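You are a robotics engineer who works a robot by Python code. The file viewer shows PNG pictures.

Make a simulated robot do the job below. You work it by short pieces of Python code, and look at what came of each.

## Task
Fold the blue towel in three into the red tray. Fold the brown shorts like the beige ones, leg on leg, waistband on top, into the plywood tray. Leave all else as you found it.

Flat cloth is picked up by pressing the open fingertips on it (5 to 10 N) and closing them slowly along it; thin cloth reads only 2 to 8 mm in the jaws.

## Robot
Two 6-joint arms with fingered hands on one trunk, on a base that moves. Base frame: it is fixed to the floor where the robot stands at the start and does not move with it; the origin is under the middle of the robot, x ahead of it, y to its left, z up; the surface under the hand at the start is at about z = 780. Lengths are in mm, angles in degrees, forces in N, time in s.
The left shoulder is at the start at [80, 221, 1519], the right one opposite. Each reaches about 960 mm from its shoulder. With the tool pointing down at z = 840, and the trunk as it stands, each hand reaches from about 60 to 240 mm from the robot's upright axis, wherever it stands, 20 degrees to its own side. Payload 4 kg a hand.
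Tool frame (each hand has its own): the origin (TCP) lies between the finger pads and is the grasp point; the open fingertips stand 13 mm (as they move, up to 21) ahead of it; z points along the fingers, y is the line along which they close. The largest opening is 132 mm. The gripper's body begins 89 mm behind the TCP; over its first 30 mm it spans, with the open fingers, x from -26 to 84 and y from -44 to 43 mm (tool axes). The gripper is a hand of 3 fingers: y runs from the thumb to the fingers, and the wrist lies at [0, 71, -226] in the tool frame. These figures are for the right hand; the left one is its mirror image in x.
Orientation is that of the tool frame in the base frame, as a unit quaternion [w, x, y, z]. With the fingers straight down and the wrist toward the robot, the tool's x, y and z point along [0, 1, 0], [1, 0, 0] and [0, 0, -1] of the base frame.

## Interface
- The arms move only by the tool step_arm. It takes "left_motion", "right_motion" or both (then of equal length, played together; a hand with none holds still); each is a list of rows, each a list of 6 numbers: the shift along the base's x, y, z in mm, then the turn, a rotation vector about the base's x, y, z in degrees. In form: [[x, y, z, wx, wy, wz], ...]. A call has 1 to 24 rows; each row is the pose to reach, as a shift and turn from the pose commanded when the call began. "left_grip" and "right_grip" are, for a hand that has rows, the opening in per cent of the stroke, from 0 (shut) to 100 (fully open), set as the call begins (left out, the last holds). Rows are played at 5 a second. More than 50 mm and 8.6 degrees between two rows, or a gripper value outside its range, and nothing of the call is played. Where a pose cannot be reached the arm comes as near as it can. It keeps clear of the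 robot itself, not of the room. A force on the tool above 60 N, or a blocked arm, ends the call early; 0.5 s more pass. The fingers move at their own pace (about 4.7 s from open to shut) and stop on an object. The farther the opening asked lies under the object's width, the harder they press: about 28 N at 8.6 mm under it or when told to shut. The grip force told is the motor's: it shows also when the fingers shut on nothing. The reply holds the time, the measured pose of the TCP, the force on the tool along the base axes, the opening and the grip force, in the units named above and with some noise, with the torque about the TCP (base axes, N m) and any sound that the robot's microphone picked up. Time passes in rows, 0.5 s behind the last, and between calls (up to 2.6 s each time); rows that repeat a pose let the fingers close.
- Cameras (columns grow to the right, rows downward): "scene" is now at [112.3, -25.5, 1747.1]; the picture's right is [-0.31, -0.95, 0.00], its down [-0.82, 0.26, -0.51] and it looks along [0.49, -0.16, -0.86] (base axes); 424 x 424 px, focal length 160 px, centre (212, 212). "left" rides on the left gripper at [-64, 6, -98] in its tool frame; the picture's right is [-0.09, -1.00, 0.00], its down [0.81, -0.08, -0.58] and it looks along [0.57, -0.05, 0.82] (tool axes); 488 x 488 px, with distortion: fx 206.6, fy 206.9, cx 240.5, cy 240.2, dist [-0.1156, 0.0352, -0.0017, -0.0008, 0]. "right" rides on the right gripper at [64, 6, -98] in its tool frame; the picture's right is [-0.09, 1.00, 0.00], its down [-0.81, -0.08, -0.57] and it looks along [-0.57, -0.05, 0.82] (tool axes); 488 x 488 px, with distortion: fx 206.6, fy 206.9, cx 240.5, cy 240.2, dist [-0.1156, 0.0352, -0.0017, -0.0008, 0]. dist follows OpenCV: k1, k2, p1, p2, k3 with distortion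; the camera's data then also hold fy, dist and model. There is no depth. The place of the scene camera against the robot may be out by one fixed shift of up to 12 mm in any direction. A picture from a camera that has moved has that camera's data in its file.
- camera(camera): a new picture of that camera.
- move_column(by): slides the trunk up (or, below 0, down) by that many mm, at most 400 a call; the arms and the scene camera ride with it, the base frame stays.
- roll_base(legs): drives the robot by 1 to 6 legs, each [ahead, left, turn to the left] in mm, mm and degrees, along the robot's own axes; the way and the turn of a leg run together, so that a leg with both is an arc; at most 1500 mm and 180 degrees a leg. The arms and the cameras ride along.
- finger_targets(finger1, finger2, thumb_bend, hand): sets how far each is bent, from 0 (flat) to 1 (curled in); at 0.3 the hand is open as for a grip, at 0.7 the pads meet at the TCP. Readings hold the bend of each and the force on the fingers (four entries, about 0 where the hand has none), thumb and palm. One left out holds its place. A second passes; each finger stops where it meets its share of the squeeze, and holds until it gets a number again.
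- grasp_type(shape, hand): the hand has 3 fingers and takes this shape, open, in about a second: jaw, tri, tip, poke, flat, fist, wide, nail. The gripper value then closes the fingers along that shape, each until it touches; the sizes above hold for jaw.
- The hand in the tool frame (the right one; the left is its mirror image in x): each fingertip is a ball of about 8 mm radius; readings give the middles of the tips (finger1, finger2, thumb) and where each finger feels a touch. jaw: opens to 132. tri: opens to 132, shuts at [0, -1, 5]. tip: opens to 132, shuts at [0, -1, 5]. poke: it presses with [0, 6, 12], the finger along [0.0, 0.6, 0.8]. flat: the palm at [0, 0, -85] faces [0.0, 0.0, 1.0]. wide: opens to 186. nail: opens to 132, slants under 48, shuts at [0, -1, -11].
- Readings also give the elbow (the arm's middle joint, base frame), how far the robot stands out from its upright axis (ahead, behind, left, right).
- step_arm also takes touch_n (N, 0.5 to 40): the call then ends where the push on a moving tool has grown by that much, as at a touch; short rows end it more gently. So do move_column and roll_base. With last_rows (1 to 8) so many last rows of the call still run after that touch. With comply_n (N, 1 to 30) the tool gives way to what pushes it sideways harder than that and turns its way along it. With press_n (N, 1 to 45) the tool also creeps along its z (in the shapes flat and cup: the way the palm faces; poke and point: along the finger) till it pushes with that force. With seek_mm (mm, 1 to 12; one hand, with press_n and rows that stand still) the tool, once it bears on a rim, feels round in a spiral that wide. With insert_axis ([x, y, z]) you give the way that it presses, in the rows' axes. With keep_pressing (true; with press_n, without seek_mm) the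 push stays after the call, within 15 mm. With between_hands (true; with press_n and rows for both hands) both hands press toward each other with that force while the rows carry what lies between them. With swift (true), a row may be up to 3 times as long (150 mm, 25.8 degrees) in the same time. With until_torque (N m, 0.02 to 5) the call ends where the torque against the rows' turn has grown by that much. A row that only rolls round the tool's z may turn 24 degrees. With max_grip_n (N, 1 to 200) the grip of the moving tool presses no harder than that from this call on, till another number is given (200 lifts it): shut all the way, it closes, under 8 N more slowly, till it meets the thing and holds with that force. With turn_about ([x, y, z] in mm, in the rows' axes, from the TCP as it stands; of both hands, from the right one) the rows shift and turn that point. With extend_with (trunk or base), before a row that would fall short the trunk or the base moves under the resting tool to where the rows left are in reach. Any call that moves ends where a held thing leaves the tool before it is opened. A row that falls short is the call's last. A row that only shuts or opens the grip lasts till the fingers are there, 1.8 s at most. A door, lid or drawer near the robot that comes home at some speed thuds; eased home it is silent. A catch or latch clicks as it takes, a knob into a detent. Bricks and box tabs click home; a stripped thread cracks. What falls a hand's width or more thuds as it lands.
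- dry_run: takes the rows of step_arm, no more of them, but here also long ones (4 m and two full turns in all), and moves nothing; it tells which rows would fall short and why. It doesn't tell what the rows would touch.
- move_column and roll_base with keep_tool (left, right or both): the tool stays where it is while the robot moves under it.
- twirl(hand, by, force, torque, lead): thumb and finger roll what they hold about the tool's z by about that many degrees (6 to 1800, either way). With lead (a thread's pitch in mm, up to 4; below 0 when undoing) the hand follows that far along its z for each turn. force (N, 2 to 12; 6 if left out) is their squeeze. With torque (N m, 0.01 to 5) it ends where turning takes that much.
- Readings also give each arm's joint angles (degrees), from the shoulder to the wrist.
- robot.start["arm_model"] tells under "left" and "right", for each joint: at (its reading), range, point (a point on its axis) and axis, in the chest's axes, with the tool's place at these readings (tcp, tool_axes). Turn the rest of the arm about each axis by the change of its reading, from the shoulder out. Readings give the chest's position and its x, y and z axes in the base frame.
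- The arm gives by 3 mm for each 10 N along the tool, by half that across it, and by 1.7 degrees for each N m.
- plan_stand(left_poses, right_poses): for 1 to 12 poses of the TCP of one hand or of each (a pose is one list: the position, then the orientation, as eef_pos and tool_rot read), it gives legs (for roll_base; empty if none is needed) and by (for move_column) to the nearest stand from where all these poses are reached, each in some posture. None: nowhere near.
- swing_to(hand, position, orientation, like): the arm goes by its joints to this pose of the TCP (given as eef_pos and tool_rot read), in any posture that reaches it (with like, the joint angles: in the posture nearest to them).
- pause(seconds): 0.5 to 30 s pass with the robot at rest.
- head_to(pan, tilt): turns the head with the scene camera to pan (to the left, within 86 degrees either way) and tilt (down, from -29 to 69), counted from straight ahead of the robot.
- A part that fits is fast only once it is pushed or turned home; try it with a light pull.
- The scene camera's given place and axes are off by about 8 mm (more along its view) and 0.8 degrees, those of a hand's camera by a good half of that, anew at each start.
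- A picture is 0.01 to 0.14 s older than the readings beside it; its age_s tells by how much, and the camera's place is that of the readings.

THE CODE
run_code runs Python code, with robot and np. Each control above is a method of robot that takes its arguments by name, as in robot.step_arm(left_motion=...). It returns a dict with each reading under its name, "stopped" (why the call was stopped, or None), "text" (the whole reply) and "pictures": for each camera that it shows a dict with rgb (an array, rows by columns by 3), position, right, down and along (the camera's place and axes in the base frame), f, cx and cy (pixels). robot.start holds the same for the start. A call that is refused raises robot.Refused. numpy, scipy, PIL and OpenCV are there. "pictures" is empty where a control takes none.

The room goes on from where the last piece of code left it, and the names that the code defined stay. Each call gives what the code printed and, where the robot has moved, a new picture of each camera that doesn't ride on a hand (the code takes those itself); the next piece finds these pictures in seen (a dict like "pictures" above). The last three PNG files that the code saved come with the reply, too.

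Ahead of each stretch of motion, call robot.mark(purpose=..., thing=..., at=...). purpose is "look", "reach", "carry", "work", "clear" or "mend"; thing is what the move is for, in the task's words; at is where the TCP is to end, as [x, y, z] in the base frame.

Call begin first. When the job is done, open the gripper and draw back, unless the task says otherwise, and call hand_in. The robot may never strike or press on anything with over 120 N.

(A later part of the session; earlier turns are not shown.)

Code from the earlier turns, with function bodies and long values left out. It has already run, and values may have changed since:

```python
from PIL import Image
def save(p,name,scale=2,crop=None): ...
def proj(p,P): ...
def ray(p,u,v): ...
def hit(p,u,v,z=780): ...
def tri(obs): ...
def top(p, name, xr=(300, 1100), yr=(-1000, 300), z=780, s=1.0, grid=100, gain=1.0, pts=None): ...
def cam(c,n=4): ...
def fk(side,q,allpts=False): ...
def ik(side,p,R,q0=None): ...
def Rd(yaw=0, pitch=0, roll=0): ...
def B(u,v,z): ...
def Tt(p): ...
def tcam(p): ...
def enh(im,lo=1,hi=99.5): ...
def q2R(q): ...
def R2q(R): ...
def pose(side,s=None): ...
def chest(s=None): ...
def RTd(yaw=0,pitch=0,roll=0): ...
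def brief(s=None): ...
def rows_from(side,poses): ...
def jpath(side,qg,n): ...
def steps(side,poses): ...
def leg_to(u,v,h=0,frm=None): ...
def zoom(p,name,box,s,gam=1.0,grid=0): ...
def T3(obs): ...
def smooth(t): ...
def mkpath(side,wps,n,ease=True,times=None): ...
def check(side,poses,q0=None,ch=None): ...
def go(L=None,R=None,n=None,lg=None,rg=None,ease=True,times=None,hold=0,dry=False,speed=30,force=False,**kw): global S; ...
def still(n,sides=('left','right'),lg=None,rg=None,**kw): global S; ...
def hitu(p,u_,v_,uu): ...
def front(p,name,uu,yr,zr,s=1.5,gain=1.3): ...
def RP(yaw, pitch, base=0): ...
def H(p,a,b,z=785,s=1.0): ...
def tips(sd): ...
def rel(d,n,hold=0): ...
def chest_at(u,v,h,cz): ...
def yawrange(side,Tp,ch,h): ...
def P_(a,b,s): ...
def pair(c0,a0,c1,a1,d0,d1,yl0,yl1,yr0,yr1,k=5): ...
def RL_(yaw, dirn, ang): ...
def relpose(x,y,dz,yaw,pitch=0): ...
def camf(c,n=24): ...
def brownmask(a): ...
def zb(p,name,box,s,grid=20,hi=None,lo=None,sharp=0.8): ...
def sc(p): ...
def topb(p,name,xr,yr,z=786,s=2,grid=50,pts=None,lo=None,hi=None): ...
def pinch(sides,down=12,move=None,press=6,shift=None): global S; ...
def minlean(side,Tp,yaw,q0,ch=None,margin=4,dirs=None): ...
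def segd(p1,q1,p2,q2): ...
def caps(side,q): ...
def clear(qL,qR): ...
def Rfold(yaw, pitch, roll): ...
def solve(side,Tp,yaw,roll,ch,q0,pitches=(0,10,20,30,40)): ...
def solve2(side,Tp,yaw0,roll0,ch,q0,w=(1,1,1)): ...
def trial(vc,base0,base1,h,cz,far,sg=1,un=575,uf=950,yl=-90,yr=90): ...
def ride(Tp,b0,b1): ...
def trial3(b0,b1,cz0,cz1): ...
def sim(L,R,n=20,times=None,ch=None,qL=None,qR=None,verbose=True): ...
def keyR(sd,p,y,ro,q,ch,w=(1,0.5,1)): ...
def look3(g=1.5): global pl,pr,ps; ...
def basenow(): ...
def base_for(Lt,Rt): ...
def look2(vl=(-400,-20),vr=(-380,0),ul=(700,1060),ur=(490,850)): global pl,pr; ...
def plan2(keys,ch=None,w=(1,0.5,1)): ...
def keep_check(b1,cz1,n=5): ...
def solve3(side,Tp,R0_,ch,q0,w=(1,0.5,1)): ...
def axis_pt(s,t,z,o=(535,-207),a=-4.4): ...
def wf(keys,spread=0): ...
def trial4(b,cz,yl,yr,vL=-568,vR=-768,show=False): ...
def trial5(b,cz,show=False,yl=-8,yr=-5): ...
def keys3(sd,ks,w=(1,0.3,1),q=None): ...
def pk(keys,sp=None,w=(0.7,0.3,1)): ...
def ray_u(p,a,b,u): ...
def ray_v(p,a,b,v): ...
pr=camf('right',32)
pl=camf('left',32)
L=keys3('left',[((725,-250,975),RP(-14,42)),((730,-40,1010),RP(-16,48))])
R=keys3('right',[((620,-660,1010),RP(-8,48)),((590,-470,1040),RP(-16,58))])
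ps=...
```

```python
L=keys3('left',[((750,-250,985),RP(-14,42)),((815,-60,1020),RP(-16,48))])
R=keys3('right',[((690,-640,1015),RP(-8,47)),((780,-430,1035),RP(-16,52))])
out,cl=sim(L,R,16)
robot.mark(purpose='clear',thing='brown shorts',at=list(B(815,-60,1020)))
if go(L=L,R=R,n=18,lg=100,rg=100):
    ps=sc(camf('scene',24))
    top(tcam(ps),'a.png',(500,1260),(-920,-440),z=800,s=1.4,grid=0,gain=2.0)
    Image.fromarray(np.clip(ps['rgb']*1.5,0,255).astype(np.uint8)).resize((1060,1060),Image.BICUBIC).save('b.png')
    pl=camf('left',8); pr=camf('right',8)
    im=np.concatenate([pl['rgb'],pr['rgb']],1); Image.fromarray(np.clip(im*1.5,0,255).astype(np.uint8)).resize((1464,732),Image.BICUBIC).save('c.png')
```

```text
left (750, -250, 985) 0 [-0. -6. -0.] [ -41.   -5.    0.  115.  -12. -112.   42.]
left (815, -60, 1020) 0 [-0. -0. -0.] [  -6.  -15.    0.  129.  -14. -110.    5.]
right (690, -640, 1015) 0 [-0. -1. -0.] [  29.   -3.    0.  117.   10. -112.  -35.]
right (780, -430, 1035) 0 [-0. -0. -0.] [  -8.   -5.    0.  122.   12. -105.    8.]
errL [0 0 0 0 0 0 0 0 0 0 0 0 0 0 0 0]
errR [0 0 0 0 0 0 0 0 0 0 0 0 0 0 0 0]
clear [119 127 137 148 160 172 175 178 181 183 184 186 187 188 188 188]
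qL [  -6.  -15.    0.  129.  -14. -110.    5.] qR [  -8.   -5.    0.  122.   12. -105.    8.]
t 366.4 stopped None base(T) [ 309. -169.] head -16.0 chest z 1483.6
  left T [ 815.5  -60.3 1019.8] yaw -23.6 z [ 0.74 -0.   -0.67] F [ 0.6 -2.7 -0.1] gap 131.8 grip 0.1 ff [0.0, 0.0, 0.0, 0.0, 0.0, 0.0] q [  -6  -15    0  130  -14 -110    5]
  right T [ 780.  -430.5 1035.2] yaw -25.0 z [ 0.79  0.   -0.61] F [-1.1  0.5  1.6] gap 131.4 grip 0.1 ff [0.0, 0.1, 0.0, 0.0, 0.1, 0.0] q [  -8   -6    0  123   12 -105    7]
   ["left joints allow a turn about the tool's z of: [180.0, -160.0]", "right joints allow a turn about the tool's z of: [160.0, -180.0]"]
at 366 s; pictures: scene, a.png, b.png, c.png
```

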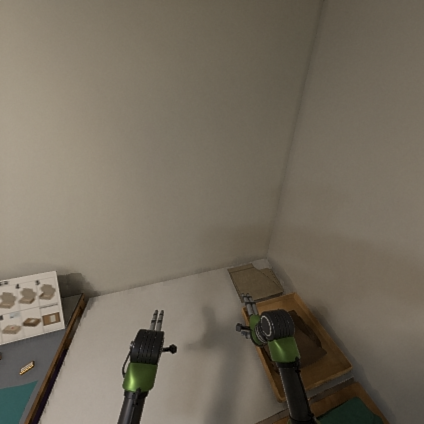

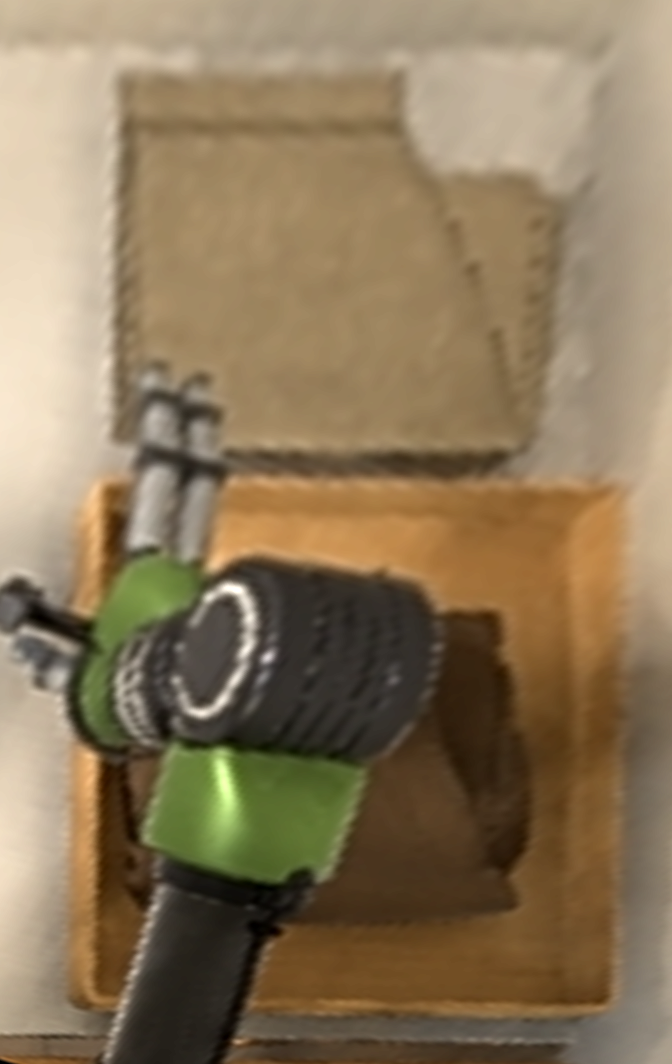

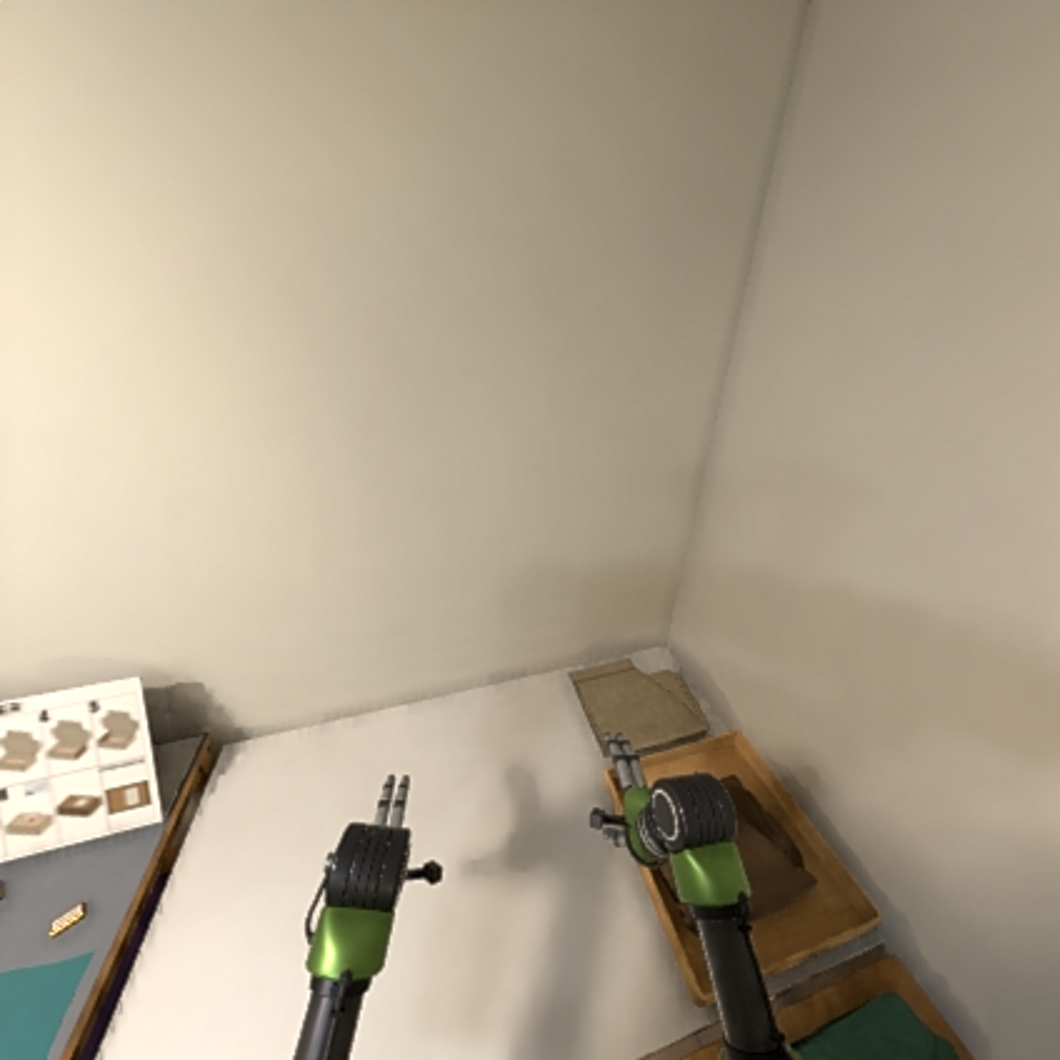

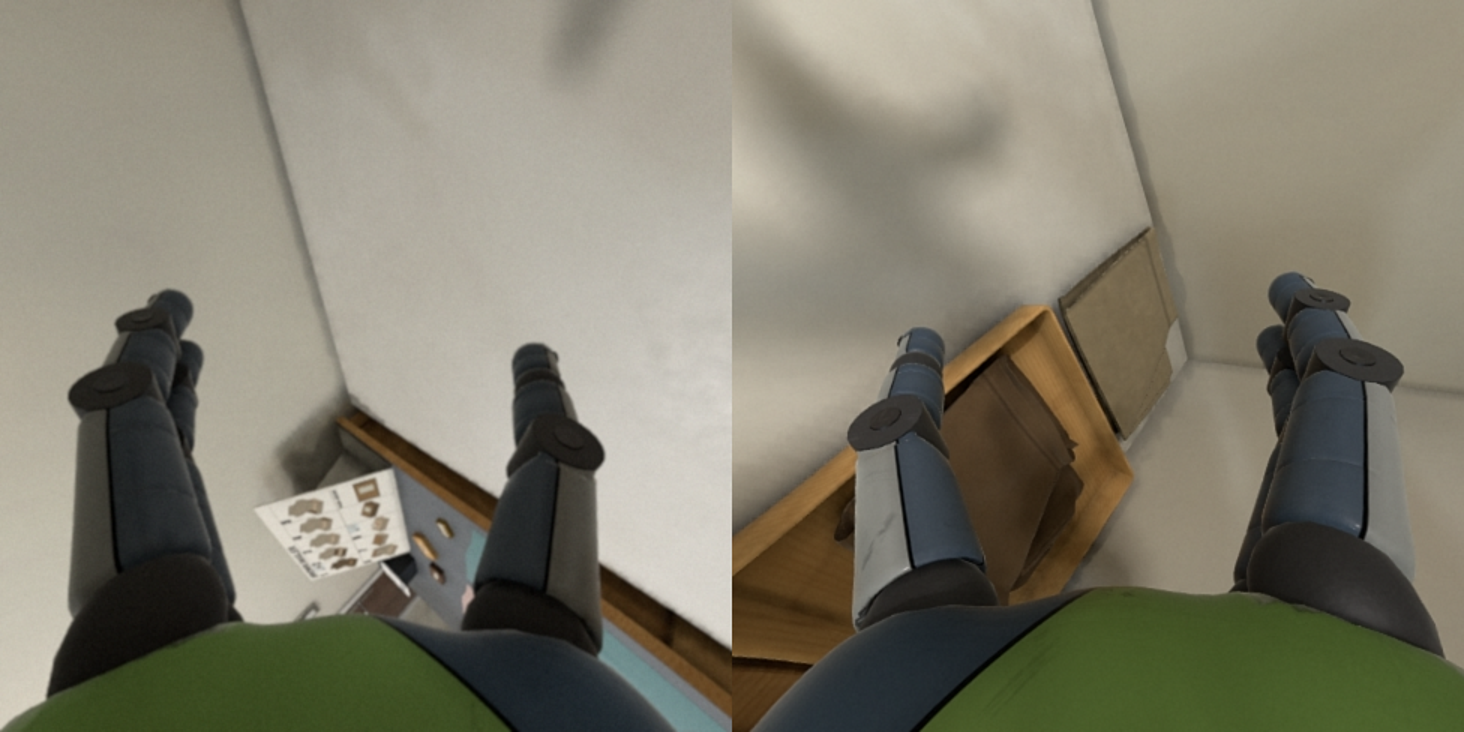

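```python
robot.mark(purpose='look',thing='blue towel',at=list(pose('right')[0]))
S=robot.head_to(pan=-75,tilt=62)
ps=camf('scene',16)
Image.fromarray(np.clip(ps['rgb']*1.4,0,255).astype(np.uint8)).resize((1272,1272),Image.BICUBIC).save('a.png')
pr=camf('right',24); zb(pr,'b.png',(50,180,290,420),4.2,grid=0)
```

```text
at 368 s; pictures: scene, a.png, b.png
```

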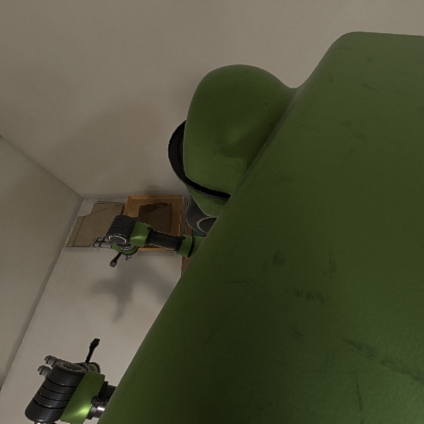

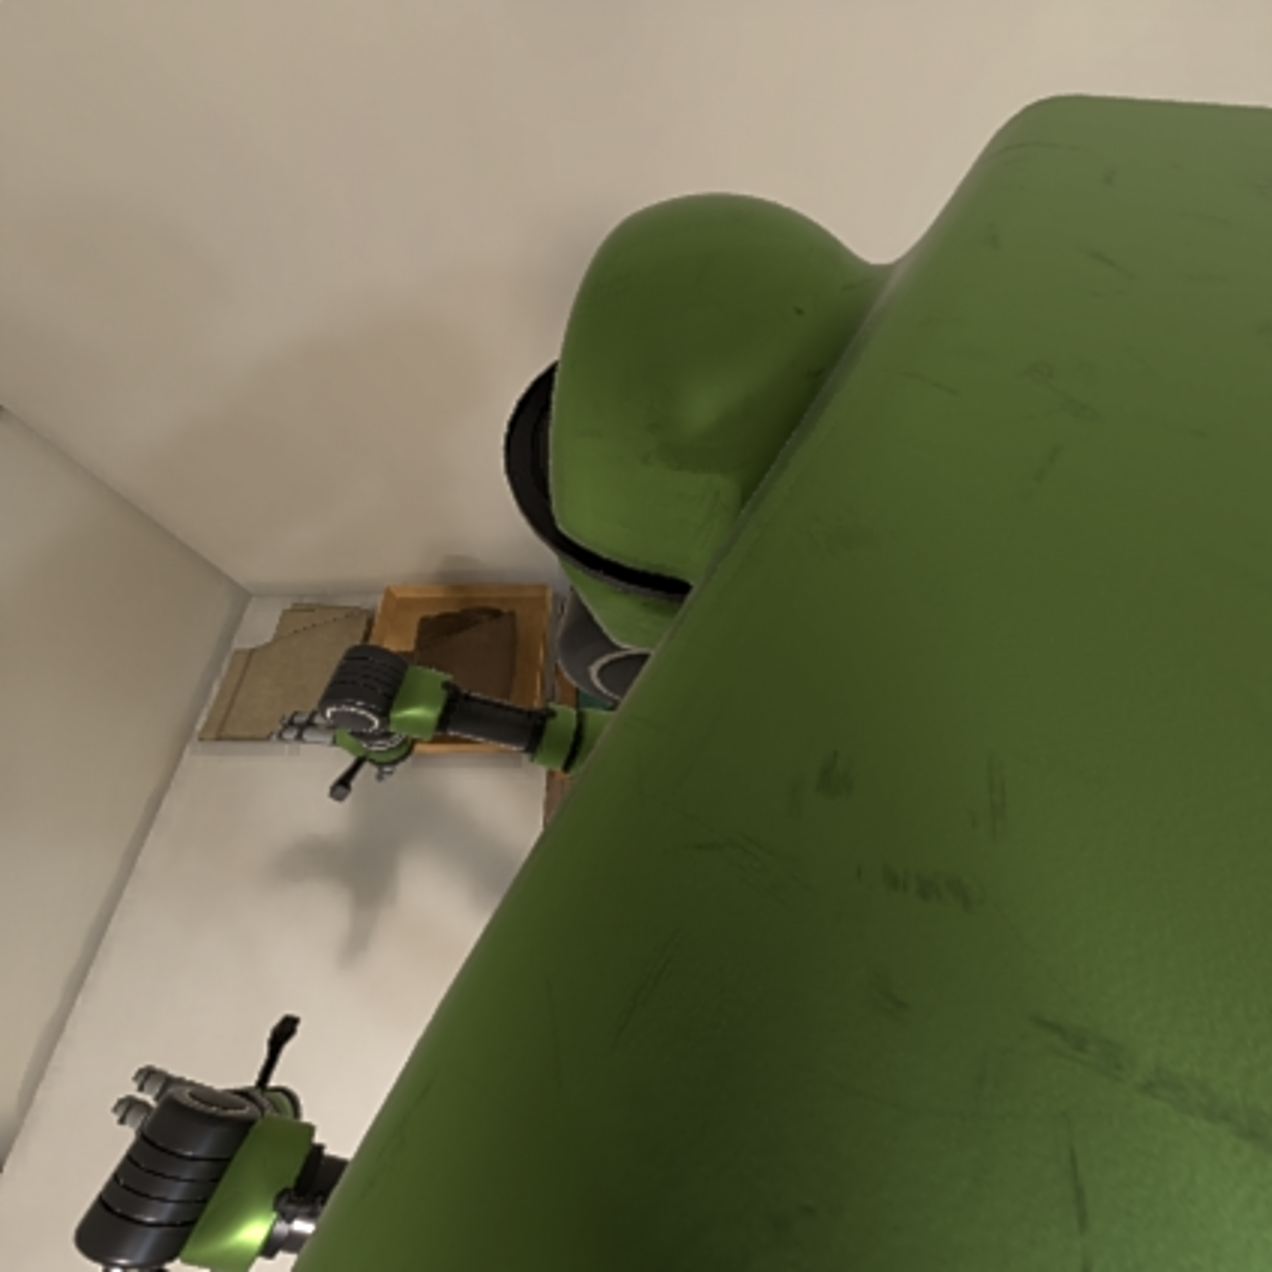

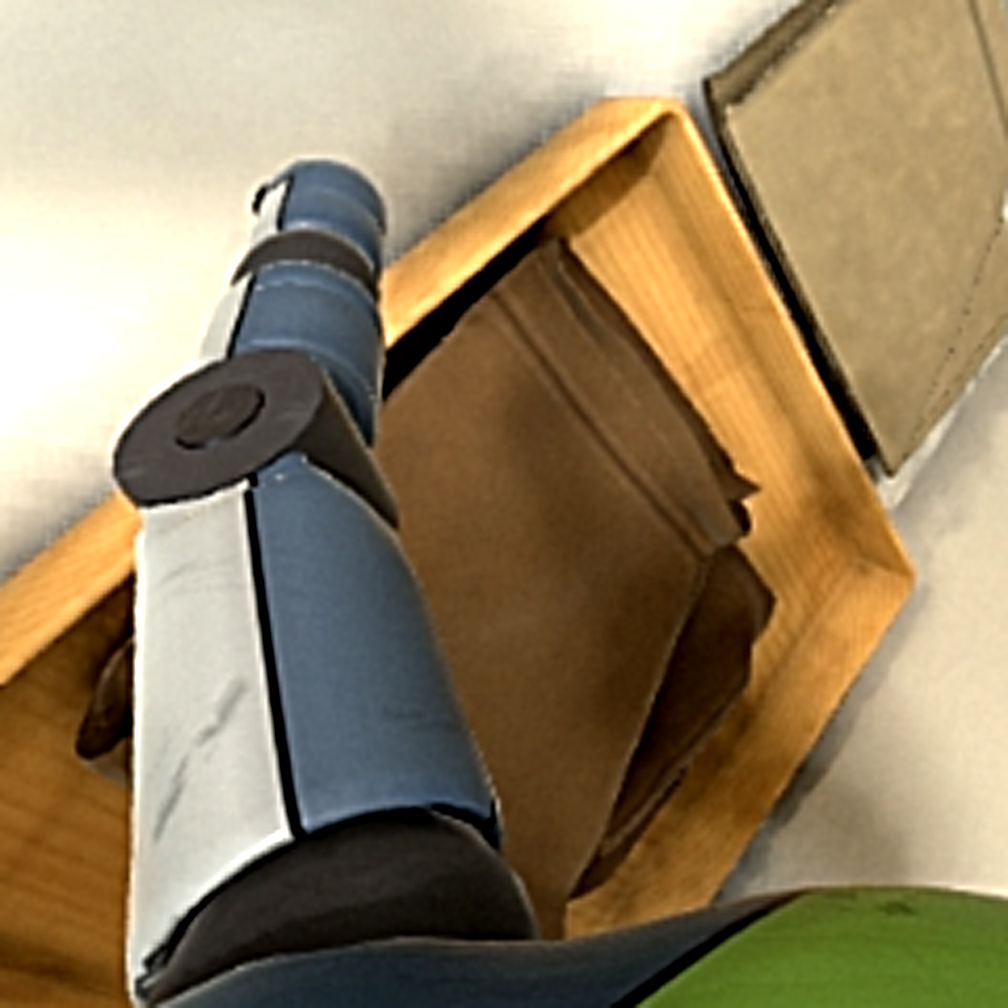

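Request:
hand_in()

```text
Handed in.
```

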